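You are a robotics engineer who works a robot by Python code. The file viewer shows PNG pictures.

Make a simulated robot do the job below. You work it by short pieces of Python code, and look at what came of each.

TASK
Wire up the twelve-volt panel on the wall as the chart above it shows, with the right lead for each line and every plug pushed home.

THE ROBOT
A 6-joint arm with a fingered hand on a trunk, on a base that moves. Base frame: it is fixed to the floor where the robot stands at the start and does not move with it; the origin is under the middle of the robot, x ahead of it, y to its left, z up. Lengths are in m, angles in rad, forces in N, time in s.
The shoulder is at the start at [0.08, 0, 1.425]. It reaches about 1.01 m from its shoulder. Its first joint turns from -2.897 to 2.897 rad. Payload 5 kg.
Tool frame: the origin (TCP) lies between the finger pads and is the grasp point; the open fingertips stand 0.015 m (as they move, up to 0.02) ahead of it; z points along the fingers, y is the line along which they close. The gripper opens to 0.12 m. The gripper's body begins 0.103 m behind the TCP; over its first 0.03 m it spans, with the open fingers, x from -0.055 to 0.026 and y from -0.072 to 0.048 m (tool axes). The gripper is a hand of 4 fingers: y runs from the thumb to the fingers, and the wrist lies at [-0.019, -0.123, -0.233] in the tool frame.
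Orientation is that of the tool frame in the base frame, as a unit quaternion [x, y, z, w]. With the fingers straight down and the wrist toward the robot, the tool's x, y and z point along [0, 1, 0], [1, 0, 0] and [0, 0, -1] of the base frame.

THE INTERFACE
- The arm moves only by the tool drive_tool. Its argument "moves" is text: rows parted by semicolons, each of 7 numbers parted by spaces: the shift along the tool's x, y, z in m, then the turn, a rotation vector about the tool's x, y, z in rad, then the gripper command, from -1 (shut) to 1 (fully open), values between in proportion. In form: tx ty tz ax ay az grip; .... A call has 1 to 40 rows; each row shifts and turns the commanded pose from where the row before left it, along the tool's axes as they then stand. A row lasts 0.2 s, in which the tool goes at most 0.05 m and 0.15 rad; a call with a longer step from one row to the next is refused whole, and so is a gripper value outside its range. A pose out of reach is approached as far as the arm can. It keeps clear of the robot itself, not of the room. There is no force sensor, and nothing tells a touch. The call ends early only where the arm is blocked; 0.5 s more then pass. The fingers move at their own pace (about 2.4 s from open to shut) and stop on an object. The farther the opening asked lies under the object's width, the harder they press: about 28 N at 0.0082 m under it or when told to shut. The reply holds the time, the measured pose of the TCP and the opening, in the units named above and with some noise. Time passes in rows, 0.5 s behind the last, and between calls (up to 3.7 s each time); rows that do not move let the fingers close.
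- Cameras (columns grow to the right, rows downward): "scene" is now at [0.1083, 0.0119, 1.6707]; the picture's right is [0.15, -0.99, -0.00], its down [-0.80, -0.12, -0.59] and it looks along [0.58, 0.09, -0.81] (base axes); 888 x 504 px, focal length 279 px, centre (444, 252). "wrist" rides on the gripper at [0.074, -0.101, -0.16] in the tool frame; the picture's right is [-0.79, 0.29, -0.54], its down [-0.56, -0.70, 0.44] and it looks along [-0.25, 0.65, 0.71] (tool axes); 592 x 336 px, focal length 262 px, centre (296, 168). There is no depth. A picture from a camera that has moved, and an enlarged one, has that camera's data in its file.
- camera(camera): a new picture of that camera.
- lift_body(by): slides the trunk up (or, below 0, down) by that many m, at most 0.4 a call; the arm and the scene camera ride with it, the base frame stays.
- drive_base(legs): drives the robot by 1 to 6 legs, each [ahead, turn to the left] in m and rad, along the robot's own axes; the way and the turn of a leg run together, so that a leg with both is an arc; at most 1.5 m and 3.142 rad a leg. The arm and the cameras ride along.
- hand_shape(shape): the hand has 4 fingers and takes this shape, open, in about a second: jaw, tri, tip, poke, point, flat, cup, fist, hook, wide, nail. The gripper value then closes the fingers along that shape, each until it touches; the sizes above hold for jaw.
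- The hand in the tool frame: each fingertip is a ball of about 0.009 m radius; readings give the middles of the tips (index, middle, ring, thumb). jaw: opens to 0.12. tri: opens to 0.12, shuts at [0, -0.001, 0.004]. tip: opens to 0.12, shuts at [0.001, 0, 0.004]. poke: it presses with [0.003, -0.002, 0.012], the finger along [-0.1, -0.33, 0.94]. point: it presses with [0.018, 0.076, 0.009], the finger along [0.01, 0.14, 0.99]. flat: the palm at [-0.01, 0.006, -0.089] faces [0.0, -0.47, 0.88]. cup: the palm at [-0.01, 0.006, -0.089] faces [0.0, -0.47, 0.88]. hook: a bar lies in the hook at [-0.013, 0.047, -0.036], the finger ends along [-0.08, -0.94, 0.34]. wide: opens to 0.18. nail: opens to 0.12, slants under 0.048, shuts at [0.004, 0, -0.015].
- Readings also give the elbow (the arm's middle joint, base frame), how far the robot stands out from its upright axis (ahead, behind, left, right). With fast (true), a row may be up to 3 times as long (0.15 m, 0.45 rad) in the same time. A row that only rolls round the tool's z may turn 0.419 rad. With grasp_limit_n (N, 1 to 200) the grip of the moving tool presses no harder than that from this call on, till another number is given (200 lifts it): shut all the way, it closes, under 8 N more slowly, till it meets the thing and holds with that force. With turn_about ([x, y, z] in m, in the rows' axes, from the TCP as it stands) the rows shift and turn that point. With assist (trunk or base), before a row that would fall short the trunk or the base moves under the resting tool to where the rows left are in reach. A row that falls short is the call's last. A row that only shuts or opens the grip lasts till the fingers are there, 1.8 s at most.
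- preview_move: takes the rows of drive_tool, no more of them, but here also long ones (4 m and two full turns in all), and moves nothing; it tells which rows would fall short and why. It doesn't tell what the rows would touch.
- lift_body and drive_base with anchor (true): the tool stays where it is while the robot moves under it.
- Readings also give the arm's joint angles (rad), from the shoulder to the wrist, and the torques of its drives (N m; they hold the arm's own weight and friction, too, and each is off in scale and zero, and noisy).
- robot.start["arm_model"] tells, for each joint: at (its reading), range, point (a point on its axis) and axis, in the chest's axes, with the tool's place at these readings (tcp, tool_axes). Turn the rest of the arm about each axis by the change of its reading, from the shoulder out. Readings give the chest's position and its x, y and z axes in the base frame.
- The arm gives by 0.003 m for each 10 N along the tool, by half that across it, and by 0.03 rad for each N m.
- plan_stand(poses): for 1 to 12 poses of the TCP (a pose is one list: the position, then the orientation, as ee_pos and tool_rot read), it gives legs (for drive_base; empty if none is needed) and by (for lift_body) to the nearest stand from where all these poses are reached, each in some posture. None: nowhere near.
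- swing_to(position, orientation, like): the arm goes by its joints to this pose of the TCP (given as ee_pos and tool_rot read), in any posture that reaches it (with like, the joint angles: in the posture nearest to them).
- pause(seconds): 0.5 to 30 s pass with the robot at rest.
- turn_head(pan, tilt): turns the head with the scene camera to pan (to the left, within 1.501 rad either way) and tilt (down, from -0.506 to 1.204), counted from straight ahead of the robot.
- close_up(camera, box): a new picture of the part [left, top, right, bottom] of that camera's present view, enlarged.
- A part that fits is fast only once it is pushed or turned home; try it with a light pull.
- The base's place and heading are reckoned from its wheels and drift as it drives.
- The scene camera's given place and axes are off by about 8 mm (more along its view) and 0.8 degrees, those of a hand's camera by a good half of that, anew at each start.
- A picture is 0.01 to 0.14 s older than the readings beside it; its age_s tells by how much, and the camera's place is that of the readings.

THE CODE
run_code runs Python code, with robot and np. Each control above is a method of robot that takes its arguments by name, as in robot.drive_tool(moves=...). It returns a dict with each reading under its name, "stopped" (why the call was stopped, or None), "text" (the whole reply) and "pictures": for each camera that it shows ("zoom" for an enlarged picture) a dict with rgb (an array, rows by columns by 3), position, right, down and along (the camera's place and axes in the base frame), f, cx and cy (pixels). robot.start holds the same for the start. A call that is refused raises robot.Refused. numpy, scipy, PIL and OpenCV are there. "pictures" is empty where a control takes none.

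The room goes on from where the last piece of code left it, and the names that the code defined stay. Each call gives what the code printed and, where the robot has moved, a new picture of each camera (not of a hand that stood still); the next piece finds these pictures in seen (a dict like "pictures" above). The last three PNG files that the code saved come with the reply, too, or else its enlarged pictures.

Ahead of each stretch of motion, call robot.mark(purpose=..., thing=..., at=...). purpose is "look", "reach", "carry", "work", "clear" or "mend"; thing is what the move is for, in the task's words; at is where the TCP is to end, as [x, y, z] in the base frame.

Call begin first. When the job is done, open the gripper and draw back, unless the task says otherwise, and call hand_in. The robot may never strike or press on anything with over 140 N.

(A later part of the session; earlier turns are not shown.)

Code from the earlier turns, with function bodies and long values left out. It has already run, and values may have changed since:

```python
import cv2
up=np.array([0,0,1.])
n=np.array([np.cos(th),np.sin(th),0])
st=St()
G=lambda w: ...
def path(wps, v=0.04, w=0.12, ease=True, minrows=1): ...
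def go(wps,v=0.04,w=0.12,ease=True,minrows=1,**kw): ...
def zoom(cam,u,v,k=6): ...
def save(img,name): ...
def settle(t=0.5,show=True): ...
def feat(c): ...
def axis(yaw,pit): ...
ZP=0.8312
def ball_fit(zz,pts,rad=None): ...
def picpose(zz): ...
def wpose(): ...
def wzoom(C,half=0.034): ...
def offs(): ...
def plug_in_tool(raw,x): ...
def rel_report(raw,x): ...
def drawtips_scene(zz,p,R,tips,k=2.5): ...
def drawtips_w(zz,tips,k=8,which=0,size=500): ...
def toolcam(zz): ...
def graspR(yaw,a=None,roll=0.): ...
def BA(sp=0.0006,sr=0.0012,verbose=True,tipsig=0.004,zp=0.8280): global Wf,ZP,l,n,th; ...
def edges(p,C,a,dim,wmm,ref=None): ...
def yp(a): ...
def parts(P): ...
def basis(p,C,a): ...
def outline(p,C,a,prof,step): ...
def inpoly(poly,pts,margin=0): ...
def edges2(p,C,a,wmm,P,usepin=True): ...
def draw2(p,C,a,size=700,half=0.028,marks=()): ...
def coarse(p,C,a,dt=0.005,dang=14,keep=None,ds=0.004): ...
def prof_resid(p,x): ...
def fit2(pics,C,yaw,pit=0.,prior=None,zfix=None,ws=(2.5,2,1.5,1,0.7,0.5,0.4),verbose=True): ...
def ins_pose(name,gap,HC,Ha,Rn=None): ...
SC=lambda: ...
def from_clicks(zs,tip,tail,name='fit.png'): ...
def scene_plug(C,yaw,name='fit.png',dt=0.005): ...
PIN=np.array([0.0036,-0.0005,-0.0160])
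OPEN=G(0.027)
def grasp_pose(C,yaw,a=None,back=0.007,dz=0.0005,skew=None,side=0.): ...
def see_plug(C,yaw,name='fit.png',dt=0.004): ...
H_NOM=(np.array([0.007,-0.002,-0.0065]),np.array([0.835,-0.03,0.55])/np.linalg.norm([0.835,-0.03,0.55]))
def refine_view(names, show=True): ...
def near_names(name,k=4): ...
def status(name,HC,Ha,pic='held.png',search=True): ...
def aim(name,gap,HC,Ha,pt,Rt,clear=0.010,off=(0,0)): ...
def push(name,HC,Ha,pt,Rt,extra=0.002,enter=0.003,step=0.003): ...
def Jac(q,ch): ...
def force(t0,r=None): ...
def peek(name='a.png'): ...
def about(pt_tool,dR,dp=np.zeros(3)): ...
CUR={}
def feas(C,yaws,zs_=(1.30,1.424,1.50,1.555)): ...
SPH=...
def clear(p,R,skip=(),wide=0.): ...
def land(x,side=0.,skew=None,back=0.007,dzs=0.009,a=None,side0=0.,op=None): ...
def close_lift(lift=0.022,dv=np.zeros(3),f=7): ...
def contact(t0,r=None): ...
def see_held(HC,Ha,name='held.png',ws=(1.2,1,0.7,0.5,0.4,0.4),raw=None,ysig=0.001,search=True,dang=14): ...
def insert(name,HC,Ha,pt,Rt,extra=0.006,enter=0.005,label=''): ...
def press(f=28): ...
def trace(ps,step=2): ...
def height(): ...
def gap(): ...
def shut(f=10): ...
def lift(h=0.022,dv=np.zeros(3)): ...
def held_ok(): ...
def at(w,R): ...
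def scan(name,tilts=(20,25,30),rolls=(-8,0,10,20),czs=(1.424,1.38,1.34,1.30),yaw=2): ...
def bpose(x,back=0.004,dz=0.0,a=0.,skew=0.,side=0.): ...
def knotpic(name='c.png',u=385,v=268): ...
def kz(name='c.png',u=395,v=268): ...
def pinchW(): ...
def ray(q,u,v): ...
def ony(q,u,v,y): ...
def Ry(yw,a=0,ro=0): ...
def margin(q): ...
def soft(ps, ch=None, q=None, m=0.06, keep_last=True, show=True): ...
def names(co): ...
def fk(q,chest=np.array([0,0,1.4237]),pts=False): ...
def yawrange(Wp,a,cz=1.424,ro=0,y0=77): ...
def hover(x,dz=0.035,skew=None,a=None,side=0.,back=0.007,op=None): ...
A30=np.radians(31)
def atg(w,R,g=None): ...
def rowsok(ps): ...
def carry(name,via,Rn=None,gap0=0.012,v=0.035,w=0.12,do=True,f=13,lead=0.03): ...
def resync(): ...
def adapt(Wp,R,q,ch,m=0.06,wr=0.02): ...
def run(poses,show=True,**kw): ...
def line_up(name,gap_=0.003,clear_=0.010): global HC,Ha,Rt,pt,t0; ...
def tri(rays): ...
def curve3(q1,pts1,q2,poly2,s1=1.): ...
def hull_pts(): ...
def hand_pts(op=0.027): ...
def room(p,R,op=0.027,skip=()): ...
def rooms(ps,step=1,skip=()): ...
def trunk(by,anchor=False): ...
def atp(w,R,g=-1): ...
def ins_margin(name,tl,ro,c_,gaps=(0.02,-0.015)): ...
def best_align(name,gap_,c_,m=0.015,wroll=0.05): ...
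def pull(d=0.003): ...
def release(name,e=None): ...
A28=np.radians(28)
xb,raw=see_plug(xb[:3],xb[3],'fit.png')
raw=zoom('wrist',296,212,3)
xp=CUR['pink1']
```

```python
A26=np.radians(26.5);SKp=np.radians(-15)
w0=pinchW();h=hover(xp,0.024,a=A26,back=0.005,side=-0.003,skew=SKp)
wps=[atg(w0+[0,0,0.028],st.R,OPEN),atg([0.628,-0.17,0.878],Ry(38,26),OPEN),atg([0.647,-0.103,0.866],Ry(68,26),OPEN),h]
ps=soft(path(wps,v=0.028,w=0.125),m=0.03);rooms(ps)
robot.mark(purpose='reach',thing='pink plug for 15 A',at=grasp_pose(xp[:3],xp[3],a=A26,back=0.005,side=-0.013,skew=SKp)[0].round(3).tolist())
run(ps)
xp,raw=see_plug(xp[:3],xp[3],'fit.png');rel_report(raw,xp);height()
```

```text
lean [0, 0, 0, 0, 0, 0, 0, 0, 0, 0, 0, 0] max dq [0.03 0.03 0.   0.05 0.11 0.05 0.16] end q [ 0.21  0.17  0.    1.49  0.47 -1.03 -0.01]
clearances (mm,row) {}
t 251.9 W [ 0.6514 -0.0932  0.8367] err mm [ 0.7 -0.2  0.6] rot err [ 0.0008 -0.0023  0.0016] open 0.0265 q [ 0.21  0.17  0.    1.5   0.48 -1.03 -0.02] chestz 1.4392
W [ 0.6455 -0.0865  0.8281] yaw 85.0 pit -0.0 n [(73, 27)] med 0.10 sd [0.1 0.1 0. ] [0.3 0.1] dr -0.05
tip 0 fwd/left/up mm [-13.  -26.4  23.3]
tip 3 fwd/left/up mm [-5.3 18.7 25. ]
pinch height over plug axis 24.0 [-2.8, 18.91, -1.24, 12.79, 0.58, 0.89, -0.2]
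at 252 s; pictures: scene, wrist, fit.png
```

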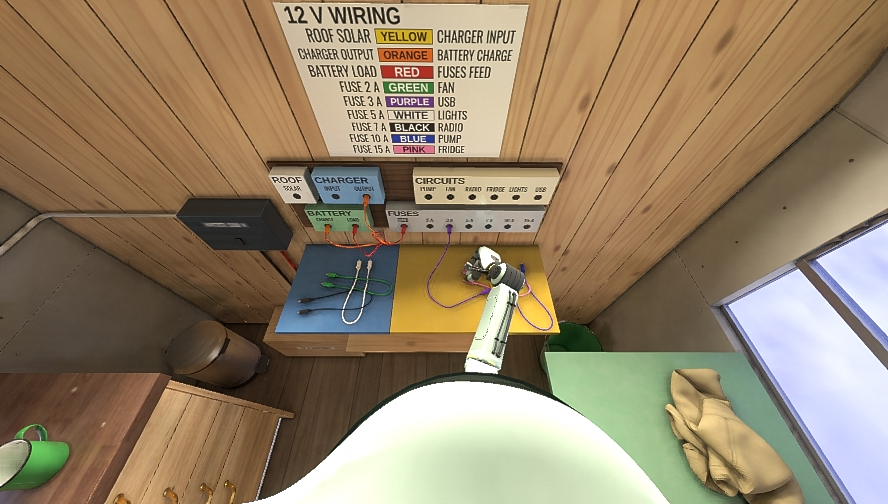

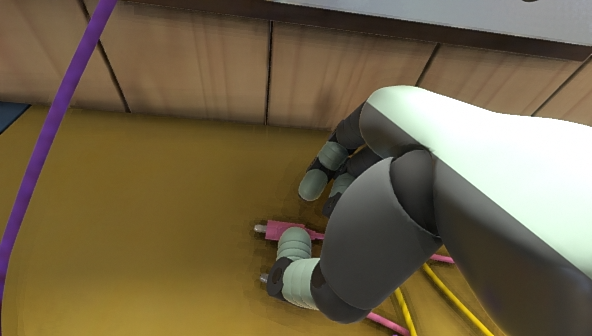

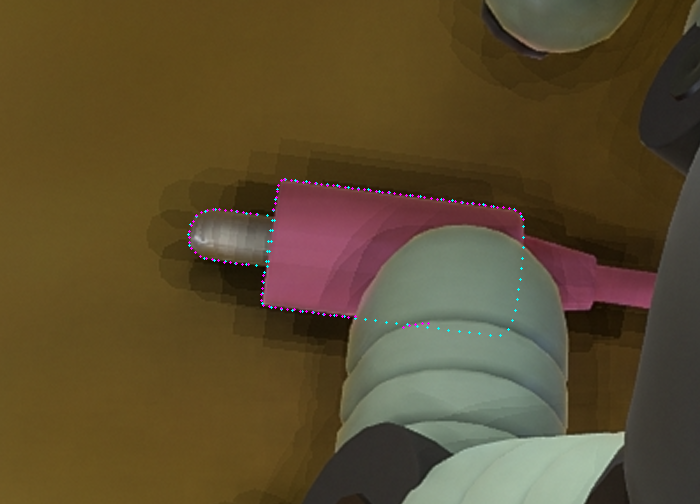

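```python
CUR['pink1']=xp;A27=np.radians(28);SKp=np.radians(-13)
print(clear(*grasp_pose(xp[:3],xp[3],a=A27,back=0.006,side=-0.013,skew=SKp,dz=0.003),skip=('pink1',)))
land(xp,side=-0.013,side0=-0.002,a=A27,back=0.006,skew=SKp)
if height()<6.5 and shut():
    robot.mark(purpose='carry',thing='pink plug to 15 A',at=ins_pose('15A',0.01,*H_NOM)[0].round(3).tolist())
    lift()
    HC,Ha=see_held(*H_NOM,'held.png')
```

```text
[('pink2', 'thbm', 0.5), ('pink2', 'thbI', -1.4)]
t 253.1 W [ 0.6605 -0.0927  0.822 ] err mm [ 0.7 -3.1  9.3] rot err [0.0048 0.0086 0.0006] open 0.0265 q [ 0.22  0.2   0.    1.4   0.51 -0.99 -0.03] chestz 1.4372
pinch height over plug axis 10.2 [-4.61, 10.24, -1.75, 6.07, -0.65, -0.76, -0.83]
pinch height over plug axis 10.2 [-4.61, 10.24, -1.75, 6.07, -0.65, -0.76, -0.83]
at 253 s; pictures: scene, wrist
```

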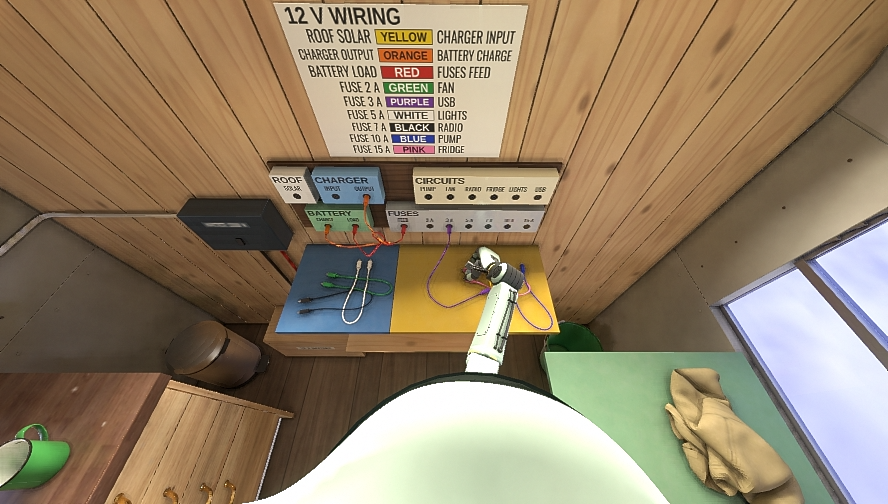

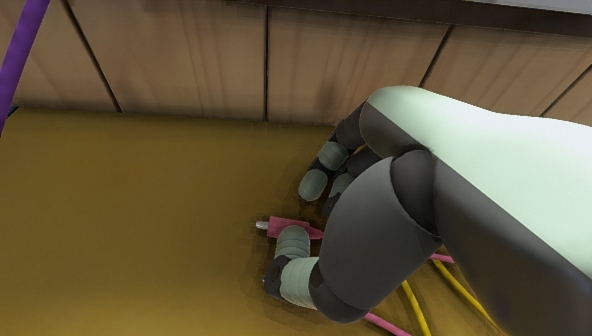

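```python
tq=[-2.8,19.3,-1.24,12.79,0.58,0.89,-0.2];print(contact(tq),st.r['fingertips'])
xp2,raw=see_plug(xp[:3],xp[3],'fit.png',dt=0.008);rel_report(raw,xp2)
raw=zoom('wrist',296,240,3);save(cv2.resize(raw['rgb'],None,fx=1.5,fy=1.5),'a.png')
zs=zoom('scene',485,275,6);save(zs['rgb'],'b.png')
```

```text
(np.float64(-15.742715369228291), np.float64(-0.01995392328330834), np.float64(-0.014304186472398117)) [[0.0047, 0.0225, -0.0146], [-0.0105, -0.0036, -0.0554], [-0.0327, -0.008, -0.0664], [0.004, -0.0232, -0.0168]]
W [ 0.6526 -0.0862  0.8281] yaw 81.4 pit -0.0 n [(70, 26)] med 0.10 sd [0.1 0.1 0. ] [0.4 0.1] dr -0.02
tip 0 fwd/left/up mm [ -9.8 -31.9   9.3]
tip 3 fwd/left/up mm [-4.1 13.5 11.3]
at 253 s; pictures: fit.png, a.png, b.png
```

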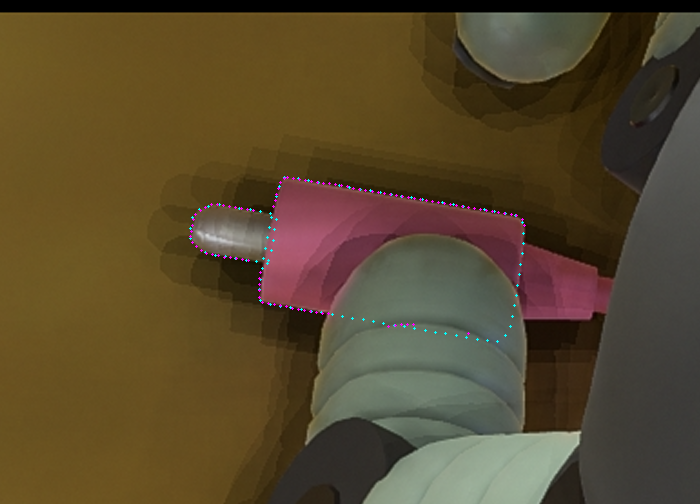

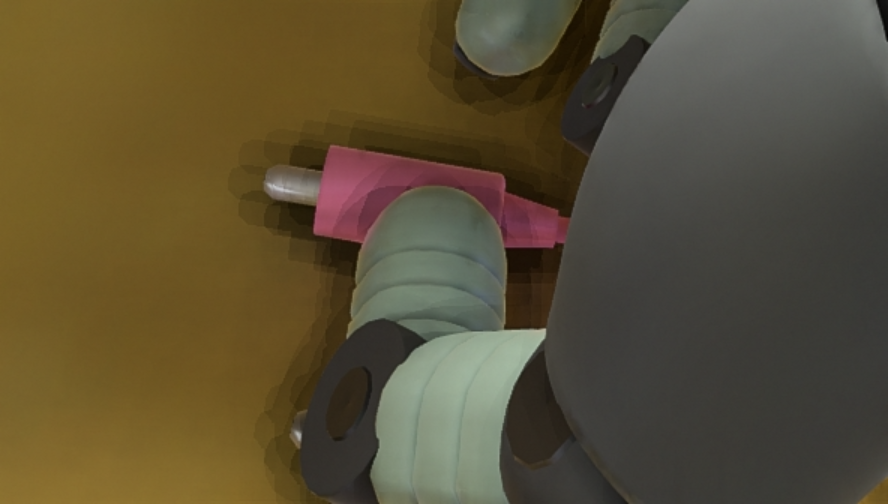

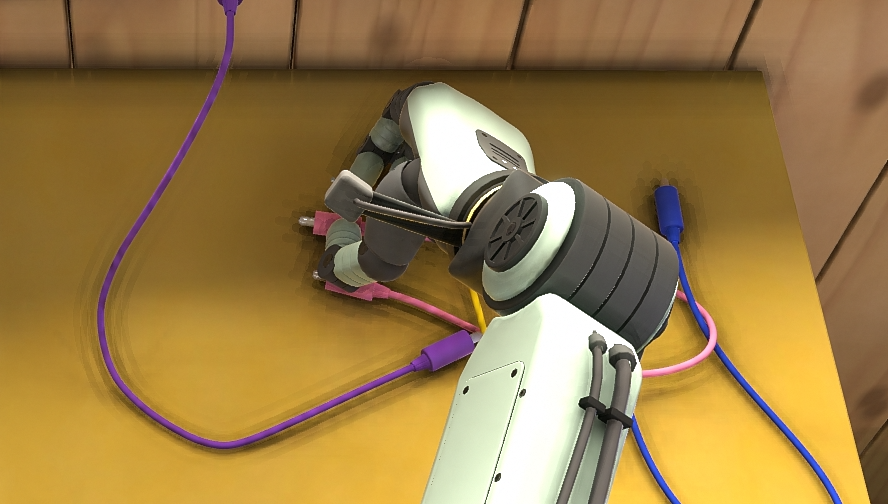

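```python
xp=xp2;SKp=np.radians(-9)
def gp(x,dz,side,a,skew,back=0.006,op=None):
    p,R=grasp_pose(x[:3],x[3],a=a,back=back,dz=dz,side=side,skew=skew);return (p,R,OPEN if op is None else op)
robot.mark(purpose='mend',thing='pink plug: get the thumb off it and land again',at=gp(xp,0.001,-0.014,A27,SKp)[0].round(3).tolist())
go([gp(xp,0.011,-0.006,A27,SKp),gp(xp,0.009,-0.004,A27,SKp),gp(xp,0.005,-0.005,A27,SKp),gp(xp,0.0035,-0.011,A27,SKp),gp(xp,0.002,-0.014,A27,SKp)],v=0.005,ease=False)
h_=height();print(contact(tq))
xp2,raw=see_plug(xp[:3]+np.cross(up,axis(xp[3],0))*-0.008,xp[3],'fit.png',dt=0.008);rel_report(raw,xp2)
```

```text
t 254.7 W [ 0.6709 -0.0928  0.8227] err mm [ 3.6 -2.6  8.5] rot err [ 0.0058  0.0116 -0.0059] open 0.0268 q [ 0.21  0.22  0.    1.38  0.51 -0.98 -0.03] chestz 1.4371
pinch height over plug axis 10.0 [-4.28, 11.84, -0.78, 6.56, -0.25, -0.29, -0.63]
(np.float64(-14.143607758865379), np.float64(-0.047689414657434454), np.float64(-0.03016881079917947))
W [ 0.6586 -0.0884  0.8281] yaw 78.0 pit -0.0 n [(65, 26)] med 0.09 sd [0.1 0.1 0. ] [0.4 0.1] dr -0.02
tip 0 fwd/left/up mm [ -6.5 -33.5   9. ]
tip 3 fwd/left/up mm [-4.7 13.3  8.6]
at 255 s; pictures: scene, wrist, fit.png
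```

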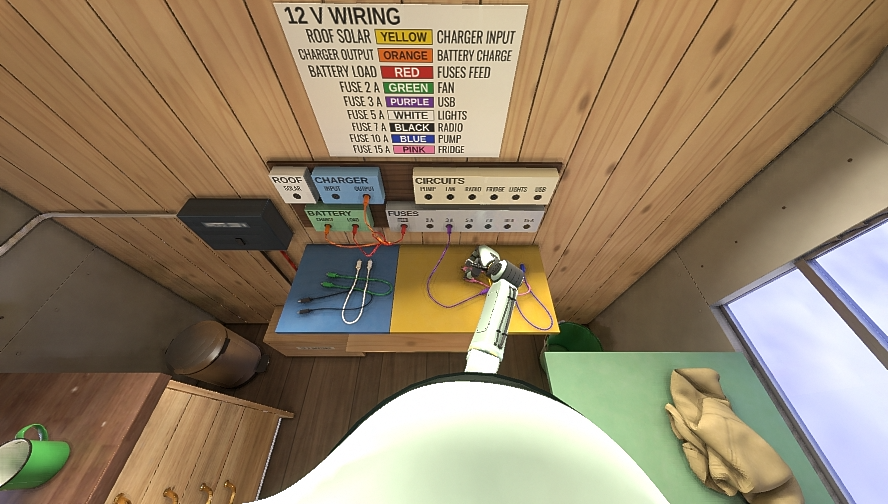

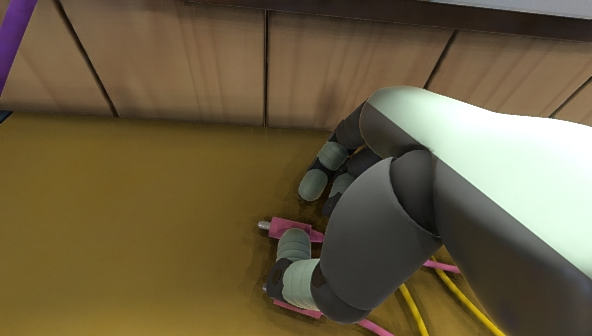

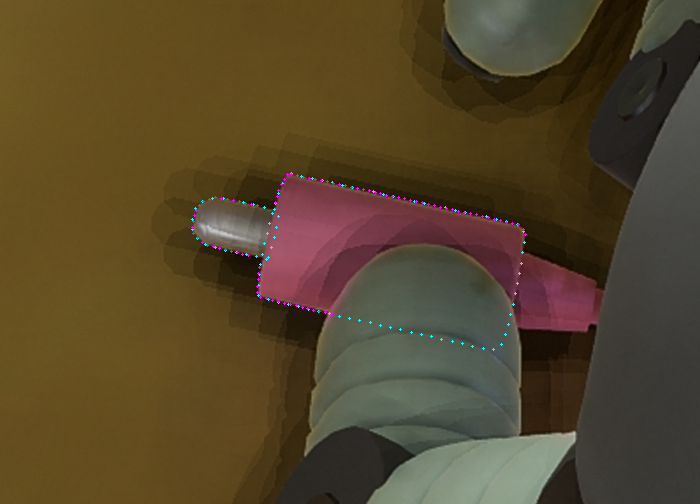

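```python
xp=xp2;SKp=np.radians(-5);A17=np.radians(17)
go([gp(xp,0.010,-0.007,np.radians(23),SKp),gp(xp,0.006,-0.005,A17,SKp),gp(xp,0.001,-0.006,A17,SKp)],v=0.005,w=0.06,ease=False)
if height()<6.5 and shut(8):
    HC,Ha=see_held(np.array([0.007,-0.003,-0.011]),np.array([np.cos(A17),0,np.sin(A17)]),'held.png')
```

```text
t 256.4 W [ 0.6662 -0.0946  0.8202] err mm [ 2.1 -0.1  7.5] rot err [ 0.0021  0.0058 -0.001 ] open 0.0265 q [ 0.13  0.21  0.    1.44  0.27 -1.01  0.05] chestz 1.4372
pinch height over plug axis 8.1 [-3.34, 12.06, -1.12, 6.95, -0.6, -0.07, -0.53]
at 256 s; pictures: scene, wrist
```

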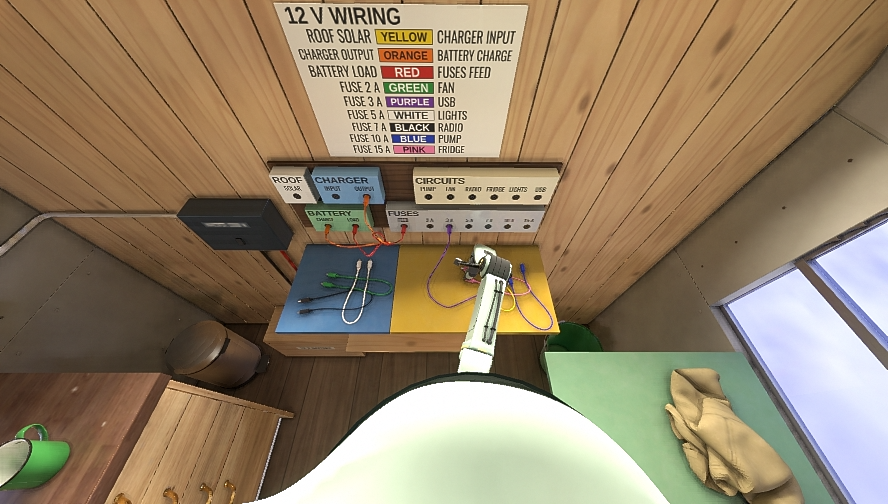

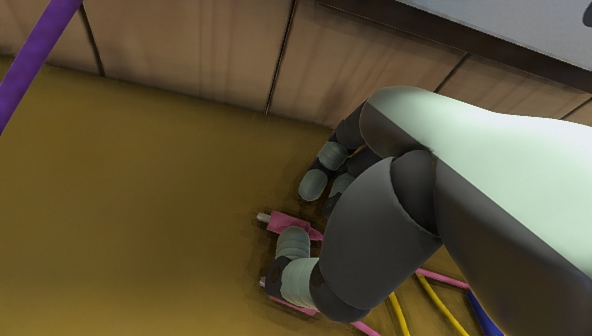

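```python
SPH['thbI']=([0.003,-0.054,-0.030],13.5);SPH['thbm']=([0.003,-0.038,-0.022],12)
def gp(x,dz,side,a,skew,back=0.006,op=None,roll=0.):
    R=graspR(x[3]+skew,a,np.radians(roll));f=axis(x[3],0)
    return (x[:3]-f*back+np.cross(up,f)*side+up*dz-R@PIN,R,OPEN if op is None else op)
A22=np.radians(22)
go([gp(xp,0.006,-0.005,np.radians(19),SKp,roll=5),gp(xp,0.002,-0.005,A22,SKp,roll=9,op=G(0.024))],v=0.005,w=0.06,ease=False)
h_=height();print(contact(tq))
xp2,raw=see_plug(xp[:3],xp[3],'fit.png',dt=0.008);rel_report(raw,xp2)
```

```text
t 257.7 W [ 0.6613 -0.0934  0.816 ] err mm [ 0.2 -1.2  2. ] rot err [ 0.0012 -0.0002 -0.0006] open 0.0235 q [ 0.17  0.28  0.    1.36  0.35 -1.14  0.07] chestz 1.4385
pinch height over plug axis 5.0 [-1.92, 19.33, -1.06, 11.64, 0.37, 0.64, -0.26]
(np.float64(-0.7346209739398233), np.float64(0.3149373907334267), np.float64(0.13290904659181466))
W [ 0.6591 -0.0892  0.8281] yaw 77.8 pit -0.0 n [(70, 26)] med 0.14 sd [0.1 0.1 0. ] [0.4 0.1] dr 0.04
tip 0 fwd/left/up mm [ -6.6 -23.7   1.9]
tip 3 fwd/left/up mm [-4.8 14.3  8.5]
at 258 s; pictures: scene, wrist, fit.png
```

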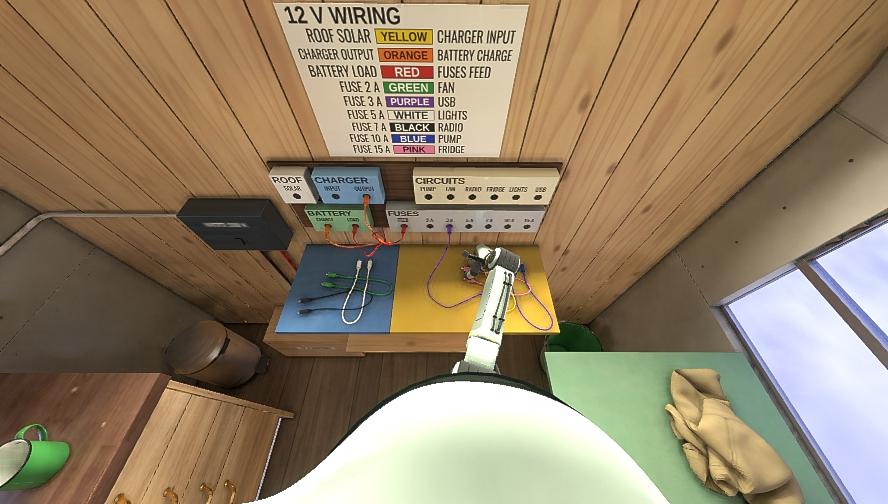

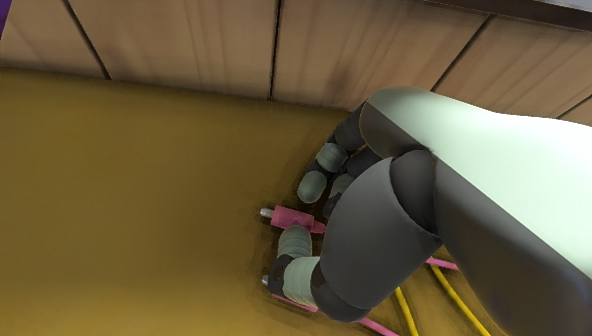

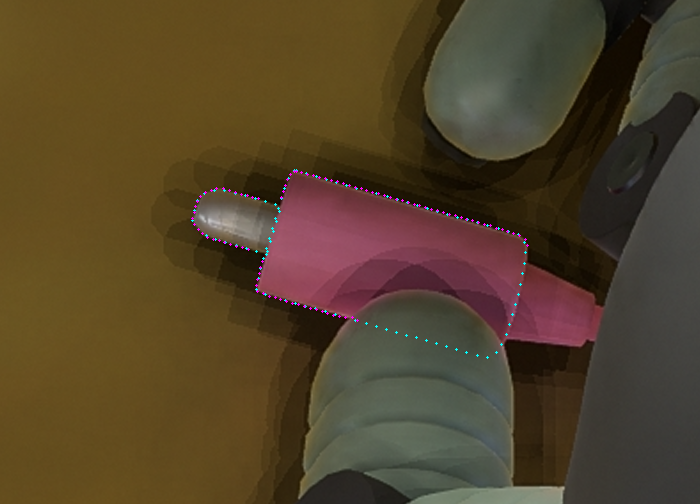

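```python
xp=xp2
go([gp(xp,0.0005,-0.006,np.radians(27),np.radians(-3),roll=6,op=G(0.024))],v=0.005,w=0.05,ease=False)
if height()<6.5 and shut(10):
    robot.mark(purpose='carry',thing='pink plug to 15 A',at=ins_pose('15A',0.01,*H_NOM)[0].round(3).tolist())
    HC,Ha=see_held(np.array([0.007,-0.003,-0.010]),np.array([np.cos(A26),0,np.sin(A26)]),'held.png')
```

```text
t 259.4 W [ 0.6654 -0.093   0.8178] err mm [ 1.8 -0.9  5.1] rot err [ 0.0028 -0.0048 -0.003 ] open 0.0248 q [ 0.21  0.27  0.    1.33  0.48 -1.09 -0.03] chestz 1.4377
pinch height over plug axis 4.9 [-2.95, 16.46, -1.17, 8.88, -0.45, 0.44, -0.57]
shut 1.7 s, tips apart 26.9
W [ 0.6569 -0.0879  0.8285] yaw 77.6 pit -0.8 n [(49, 26)] med 0.12 sd [0.3 0.1 0.7] [0.6 1.3] dr -0.05
HC [ 7.4 -7.8 -9. ] tilt 27.9 skew -2.7 pin [27.9 -8.9  1.9] ym -7.4 s -7.0 cam clear 11
at 261 s; pictures: scene, wrist, held.png
```

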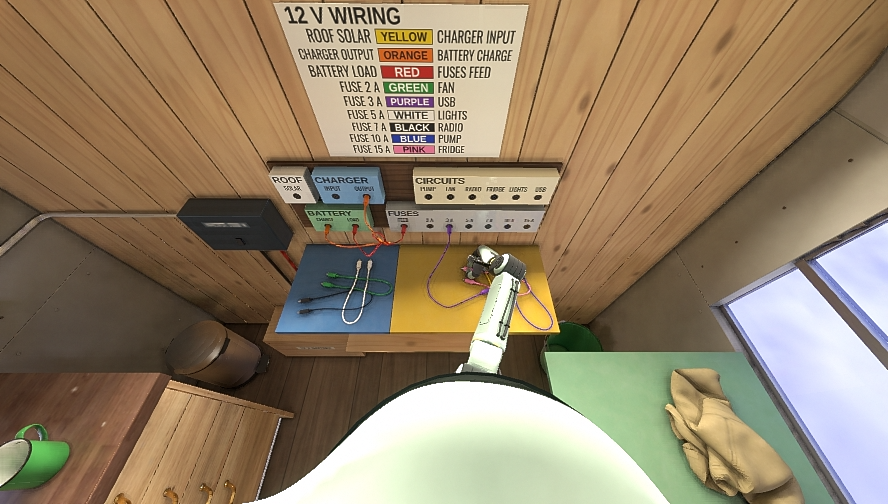

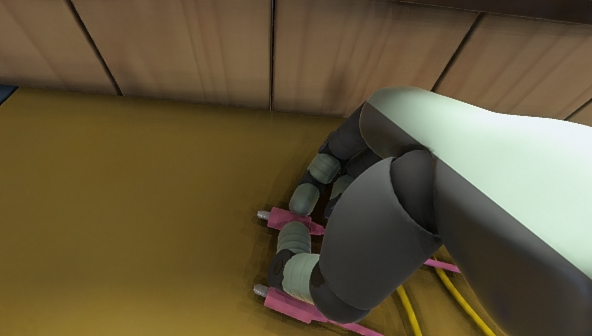

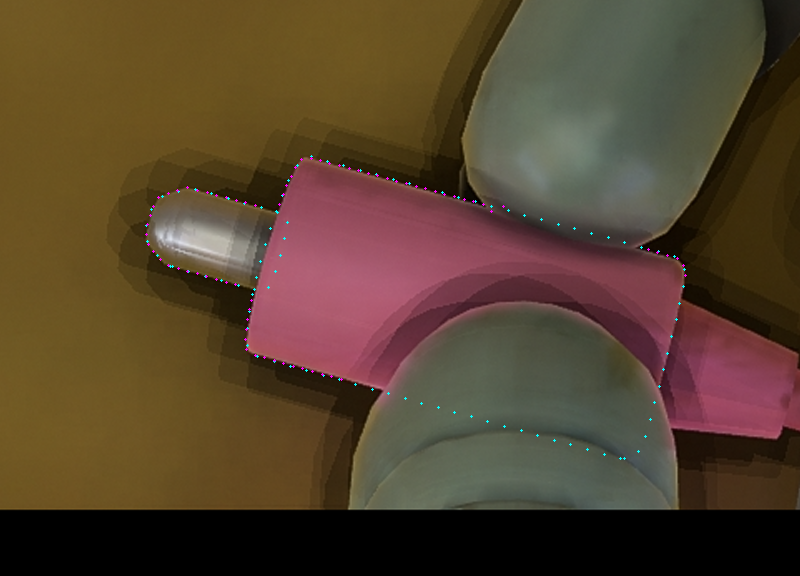

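```python
lift(0.024)
HC,Ha=see_held(HC,Ha,None)
if held_ok():
    ps=carry('15A',[atg([0.665,-0.115,0.915],Ry(62,30,2)),atg([0.655,-0.20,0.972],Ry(28,31))],Rn=Ry(0,31),do=False,v=0.03,lead=0.02);rooms(ps)
    run(ps,grasp_limit_n=15);settle(0.5,False)
    HC,Ha,pt,Rt=status('15A',HC,Ha)
```

```text
t 263.1 W [ 0.6648 -0.0928  0.8366] err mm [ 1.2 -0.7 -0.1] rot err [-0.002  -0.0009 -0.0021] open 0.0017 q [ 0.21  0.27  0.    1.39  0.47 -1.14  0.  ] chestz 1.437
[0.0058, 0.006, -0.013] [0.004, -0.0183, -0.0157]
W [ 0.6584 -0.0881  0.8475] yaw 79.7 pit 0.5 n [(49, 26)] med 0.14 sd [0.3 0.1 0.7] [0.7 1.3] dr -0.06
HC [ 6.2 -7.7 -7.5] tilt 27.0 skew -5.0 pin [26.9 -9.7  3. ] ym -6.5 s -6.7 cam clear 4
lean [0, 0, 0, 0, 0, 0, 0, 0, 0, 0, 0, 0, 0, 0, 0] max dq [0.02 0.04 0.   0.09 0.1  0.06 0.13] end q [ 0.12  0.38  0.    1.61 -0.56 -1.43  1.47]
clearances (mm,row) {'fuses': (10, 1), 'circuits': (22, 14)}
t 266.9 W [ 0.6879 -0.2844  0.9759] err mm [ 1.9 -1.6 -0.7] rot err [0.0018 0.0003 0.0004] open 0.0005 q [ 0.12  0.38  0.    1.6  -0.56 -1.42  1.47] chestz 1.437
sockets [('15A', np.float64(-0.5)), ('10A', np.float64(0.8)), ('LIGHTS', np.float64(-0.2))] shift [-2.3 -0.2  0.2] vs cmd [-0.6 -1.7 -0.6]
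W [ 0.6916 -0.2775  0.9845] yaw -9.7 pit 9.0 n [(47, 26)] med 0.24 sd [0.1 0.4 0.7] [0.8 1.3] dr -0.12
HC [ 6.8 -7.3 -6.2] tilt 18.1 skew 4.7 pin [28.9 -5.4  1. ] ym -7.7 s -5.5 cam clear -5
PIN vs 15A fwd/left/up mm [-12.1  -6.1   2.1] yaw -9.7 pitch 9.0
at 267 s; pictures: scene, wrist, held.png
```

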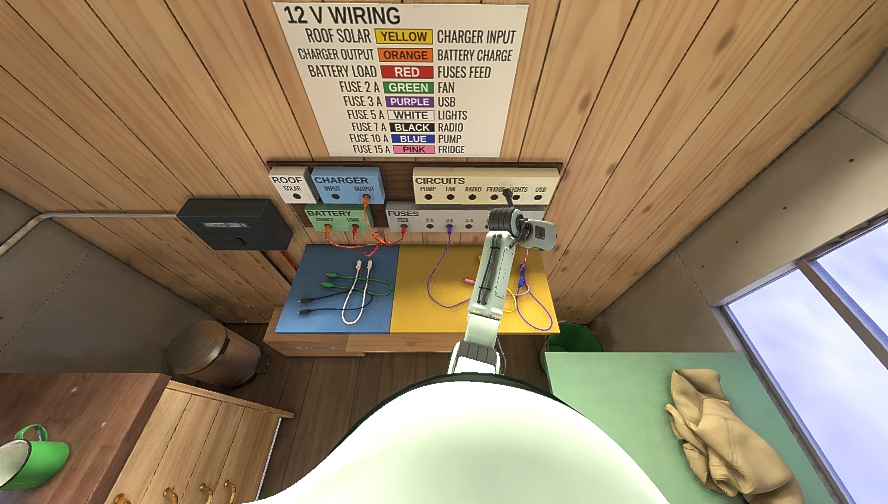

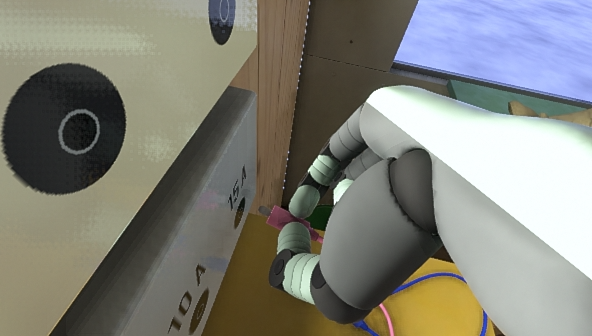

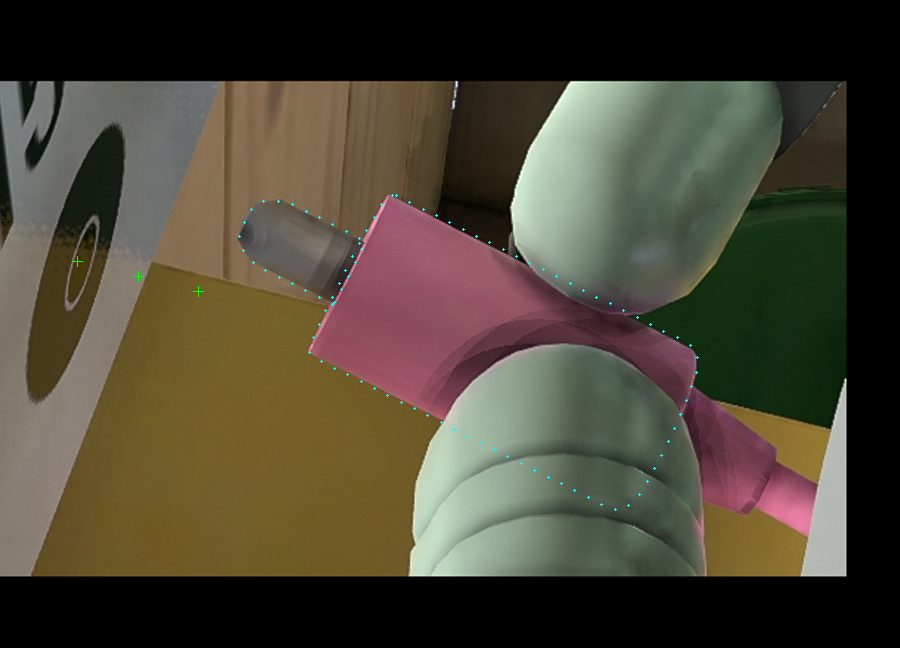

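```python
zs=zoom('scene',515,280,6);save(zs['rgb'],'a.png')
raw=zoom('wrist',400,290,3);save(cv2.resize(raw['rgb'],None,fx=1.5,fy=1.5),'b.png');print(st.r['fingertips'])
```

```text
[[0.006, 0.0056, -0.0144], [-0.0111, -0.003, -0.0697], [-0.0327, -0.0051, -0.078], [0.0035, -0.0202, -0.0158]]
at 267 s; pictures: a.png, b.png
```

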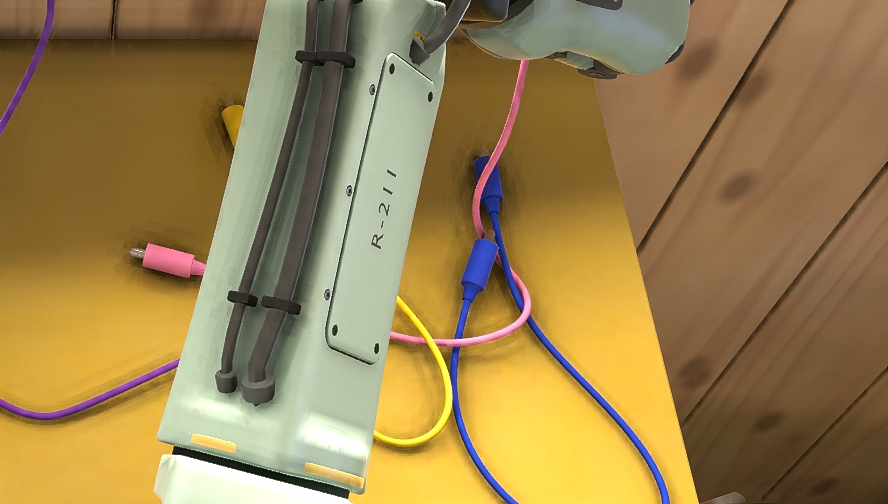

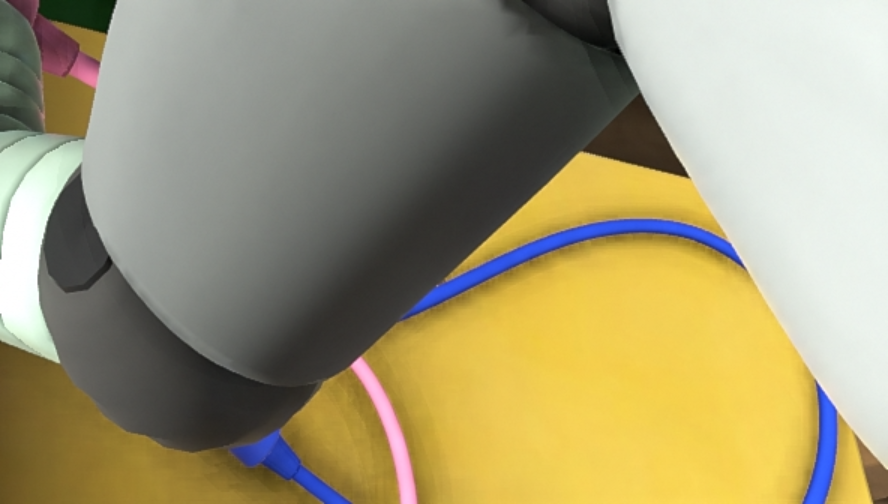

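```python
e_=line_up('15A');print(room(st.p+n*0.014,st.R,0.008))
if e_<0.002:
    F=insert('15A',HC,Ha,pt,Rt,extra=0.009,label='pink')
    if F[0]<5.5: press(24)
```

```text
left over misalignment 13.2 deg
sockets [('15A', np.float64(-2.2)), ('10A', np.float64(-0.8))] shift [-1.3  0.9 -0.3] vs cmd [-0.9 -0.  -0.5]
W [ 0.6996 -0.2712  0.9823] yaw -9.2 pit 9.6 n [(46, 26)] med 0.23 sd [0.1 0.4 0.7] [0.8 1.3] dr -0.12
HC [ 6.6 -6.9 -5.5] tilt 17.6 skew 4.2 pin [28.7 -5.2  1.5] ym -7.7 s -5.5 cam clear -7
PIN vs 15A fwd/left/up mm [-3.2  1.4 -0.3] yaw -9.2 pitch 9.5
{'fuses': 8, 'circuits': -1}
entered [ 4.8 -0.2  1.9] [-0.9 -1.4 -0.3]
pressed [14.2 -1.7  4.3] [-4.3 -1.2 -2. ] [0.0047, 0.0053, -0.0119] [0.0006, -0.018, -0.0157]
at 272 s; pictures: scene, wrist, held.png, b.png, a.png
```

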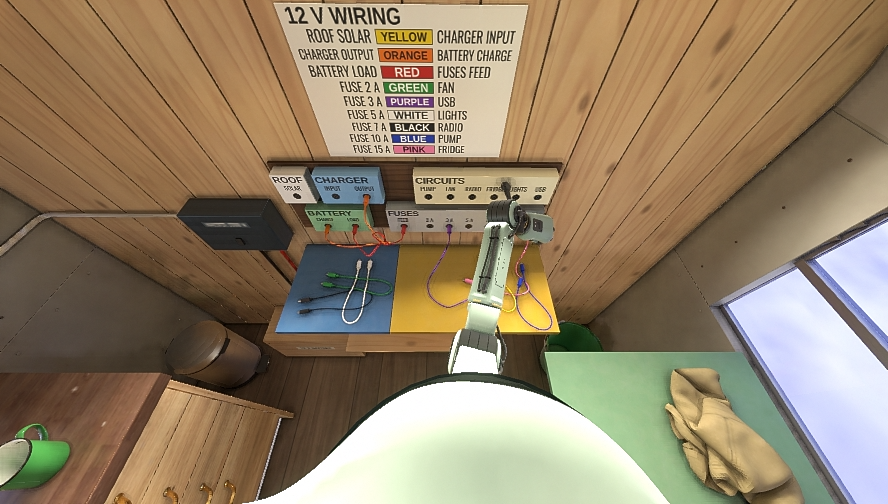

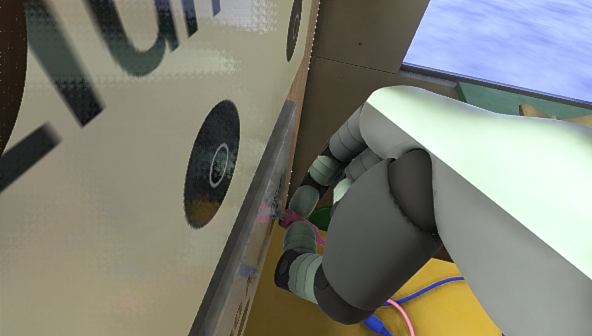

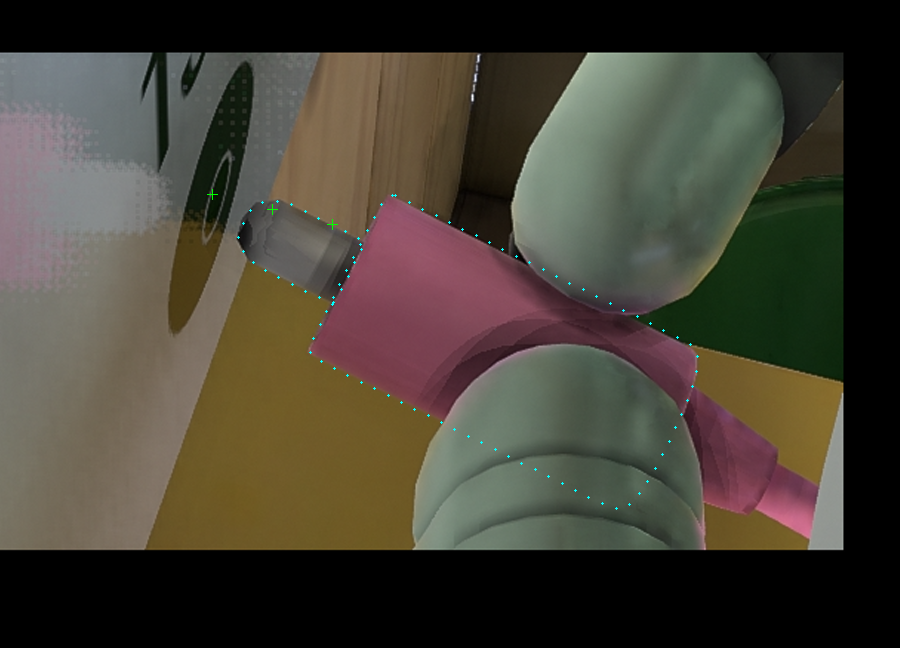

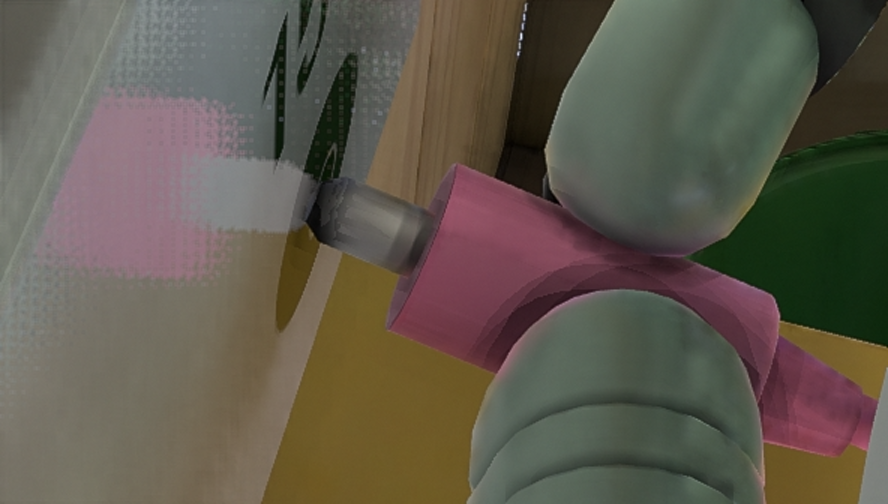

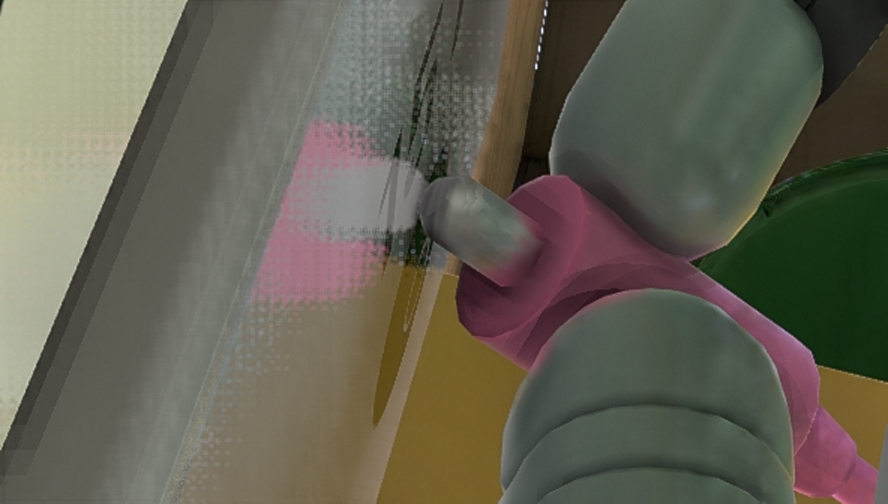

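```python
robot.mark(purpose='mend',thing='pink plug that tipped in the pinch at 15 A',at=(st.p-n*0.03).round(3).tolist())
go([(st.p-n*0.03,st.R,-1)],v=0.008,ease=False,grasp_limit_n=12);print(st.r['fingertips'])
a_=np.radians(-15)
HC,Ha=see_held(np.array([0.008,-0.007,-0.008]),np.array([np.cos(a_),0.05,np.sin(a_)]),'held.png',dang=25)
```

```text
t 272.9 W [ 0.6867 -0.2812  0.9801] err mm [0.8 1.1 1. ] rot err [ 0.0015 -0.0016  0.0004] open 0.0003 q [ 0.12  0.38  0.    1.61 -0.56 -1.43  1.46] chestz 1.438
[[0.0057, 0.0039, -0.0139], [-0.0119, -0.0031, -0.0691], [-0.0327, -0.0051, -0.078], [0.0044, -0.0192, -0.0159]]
W [ 0.6855 -0.274   0.9865] yaw -6.6 pit 32.1 n [(38, 22)] med 0.23 sd [0.2 0.5 0.9] [1.1 1.3] dr -0.06
HC [ 1.9 -8.2 -7.1] tilt -4.9 skew 1.4 pin [25.1 -7.6 -9.1] ym -8.0 s 2.7 cam clear -78
at 273 s; pictures: scene, wrist, held.png
```

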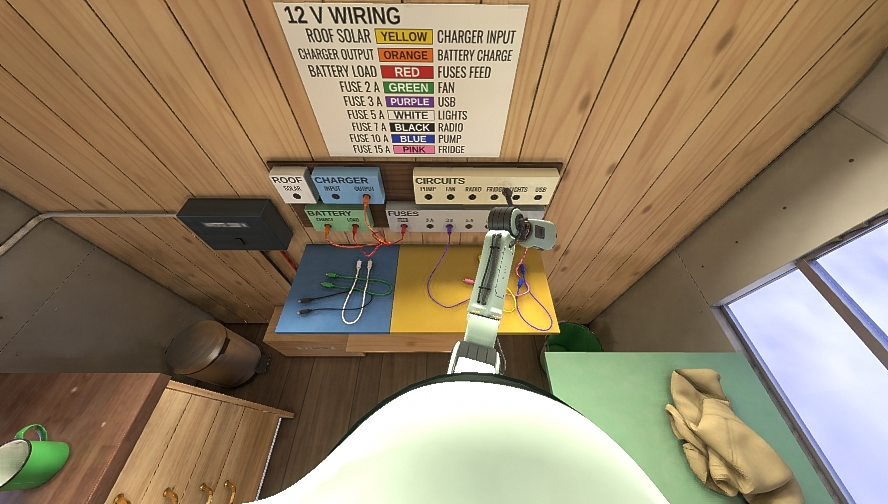

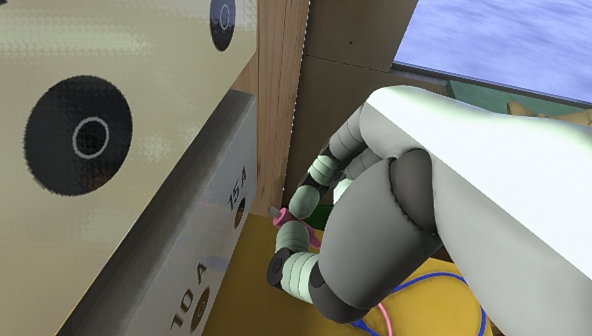

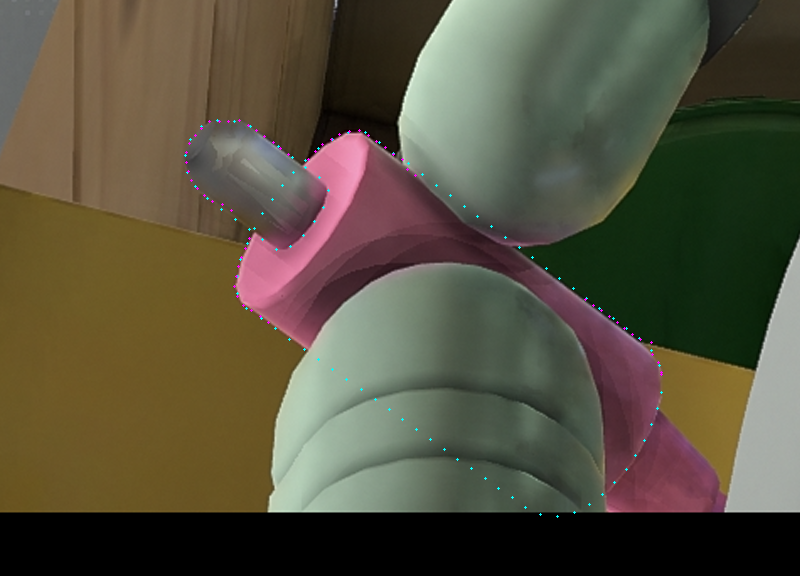

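```python
PV=np.array([0.0036,-0.008,-0.007])
wps=[atg([0.655,-0.21,0.972],Ry(25,28)),atg([0.662,-0.115,0.915],Ry(60,28)),atp([0.676,-0.066,ZP+0.025],Ry(80,28)),atp([0.678,-0.058,ZP+0.001],Ry(82,29))]
ps=soft(path(wps[:3],v=0.03,w=0.12));rooms(ps+[wps[3]])
robot.mark(purpose='mend',thing='lay the pink plug down to grip it anew',at=wps[3][0].round(3).tolist())
run(ps,show=False);go([wps[3]],v=0.007,ease=False);height();print(st.r['fingertips'])
raw=zoom('wrist',296,212,3);save(cv2.resize(raw['rgb'],None,fx=1.5,fy=1.5),'a.png')
```

```text
lean [0, 0, 0, 0, 0, 0, 0, 0, 0, 0, 0, 0, 0, 0, 0] max dq [0.01 0.05 0.   0.1  0.09 0.04 0.14] end q [ 0.18  0.27  0.    1.37  0.56 -1.07 -0.12]
clearances (mm,row) {'fuses': (0, 13)}
t 277.7 W [ 0.6881 -0.0604  0.8268] err mm [ 2.1 -1.6  5.6] rot err [ 0.0016 -0.0076  0.0049] open 0.0 q [ 0.18  0.3   0.    1.27  0.62 -1.02 -0.2 ] chestz 1.438
pinch height over plug axis 14.4 [-2.38, 16.24, -1.89, 8.32, -0.3, 0.24, -0.61]
[[0.0069, 0.0028, -0.017], [-0.0119, -0.0031, -0.0691], [-0.0327, -0.0051, -0.078], [0.0026, -0.0123, -0.0196]]
at 278 s; pictures: scene, wrist, a.png
```

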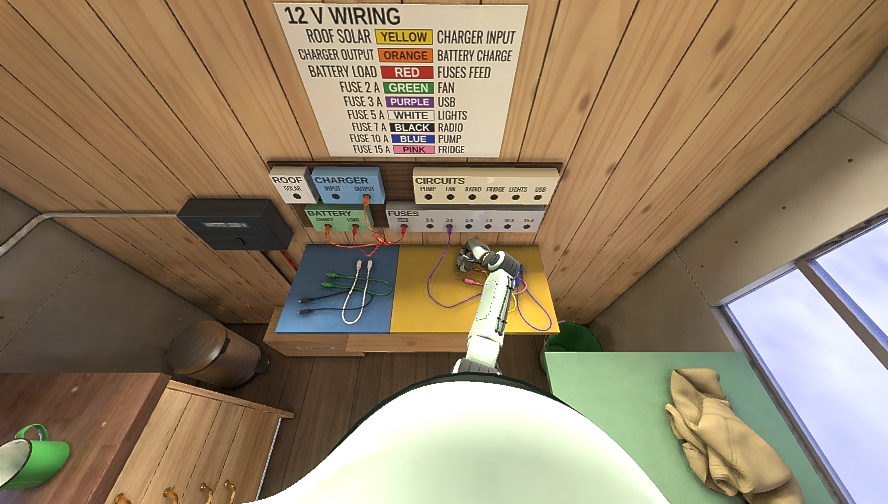

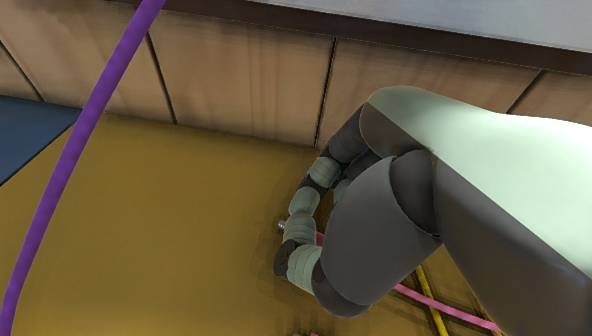

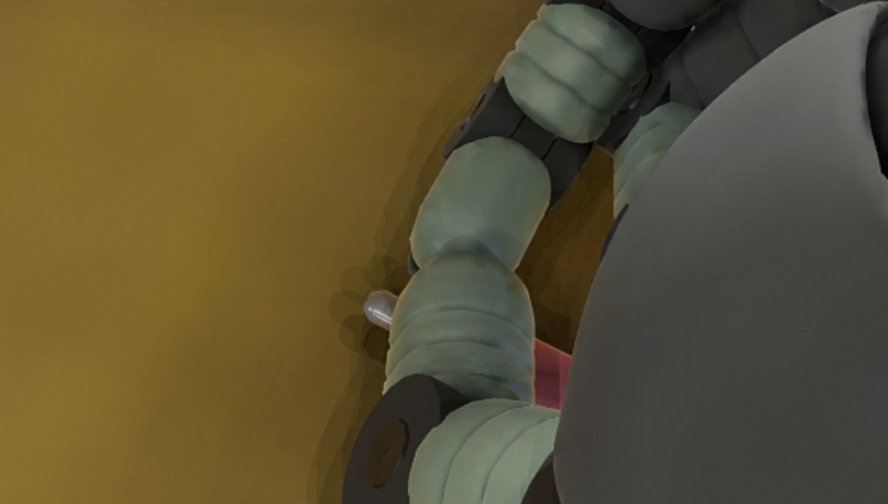

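```python
w0=pinchW();tg=atg([w0[0]-0.014,w0[1]-0.012,ZP+0.023],Ry(78,29),-1);print(room(tg[0],tg[1]))
go([tg],v=0.008,ease=False,show=False);run([(st.p,st.R,OPEN)])
raw=zoom('wrist',296,225,4);save(cv2.resize(raw['rgb'],None,fx=1.5,fy=1.5),'a.png')
zs=zoom('scene',495,278,6);save(zs['rgb'],'b.png')
```

```text
{'fuses': 19}
t 279.7 W [ 0.6731 -0.0699  0.8367] err mm [0.8 1.1 1.4] rot err [ 0.0011 -0.0015  0.0004] open 0.0271 q [ 0.19  0.24  0.    1.39  0.57 -1.04 -0.11] chestz 1.438
at 280 s; pictures: scene, wrist, a.png, b.png
```

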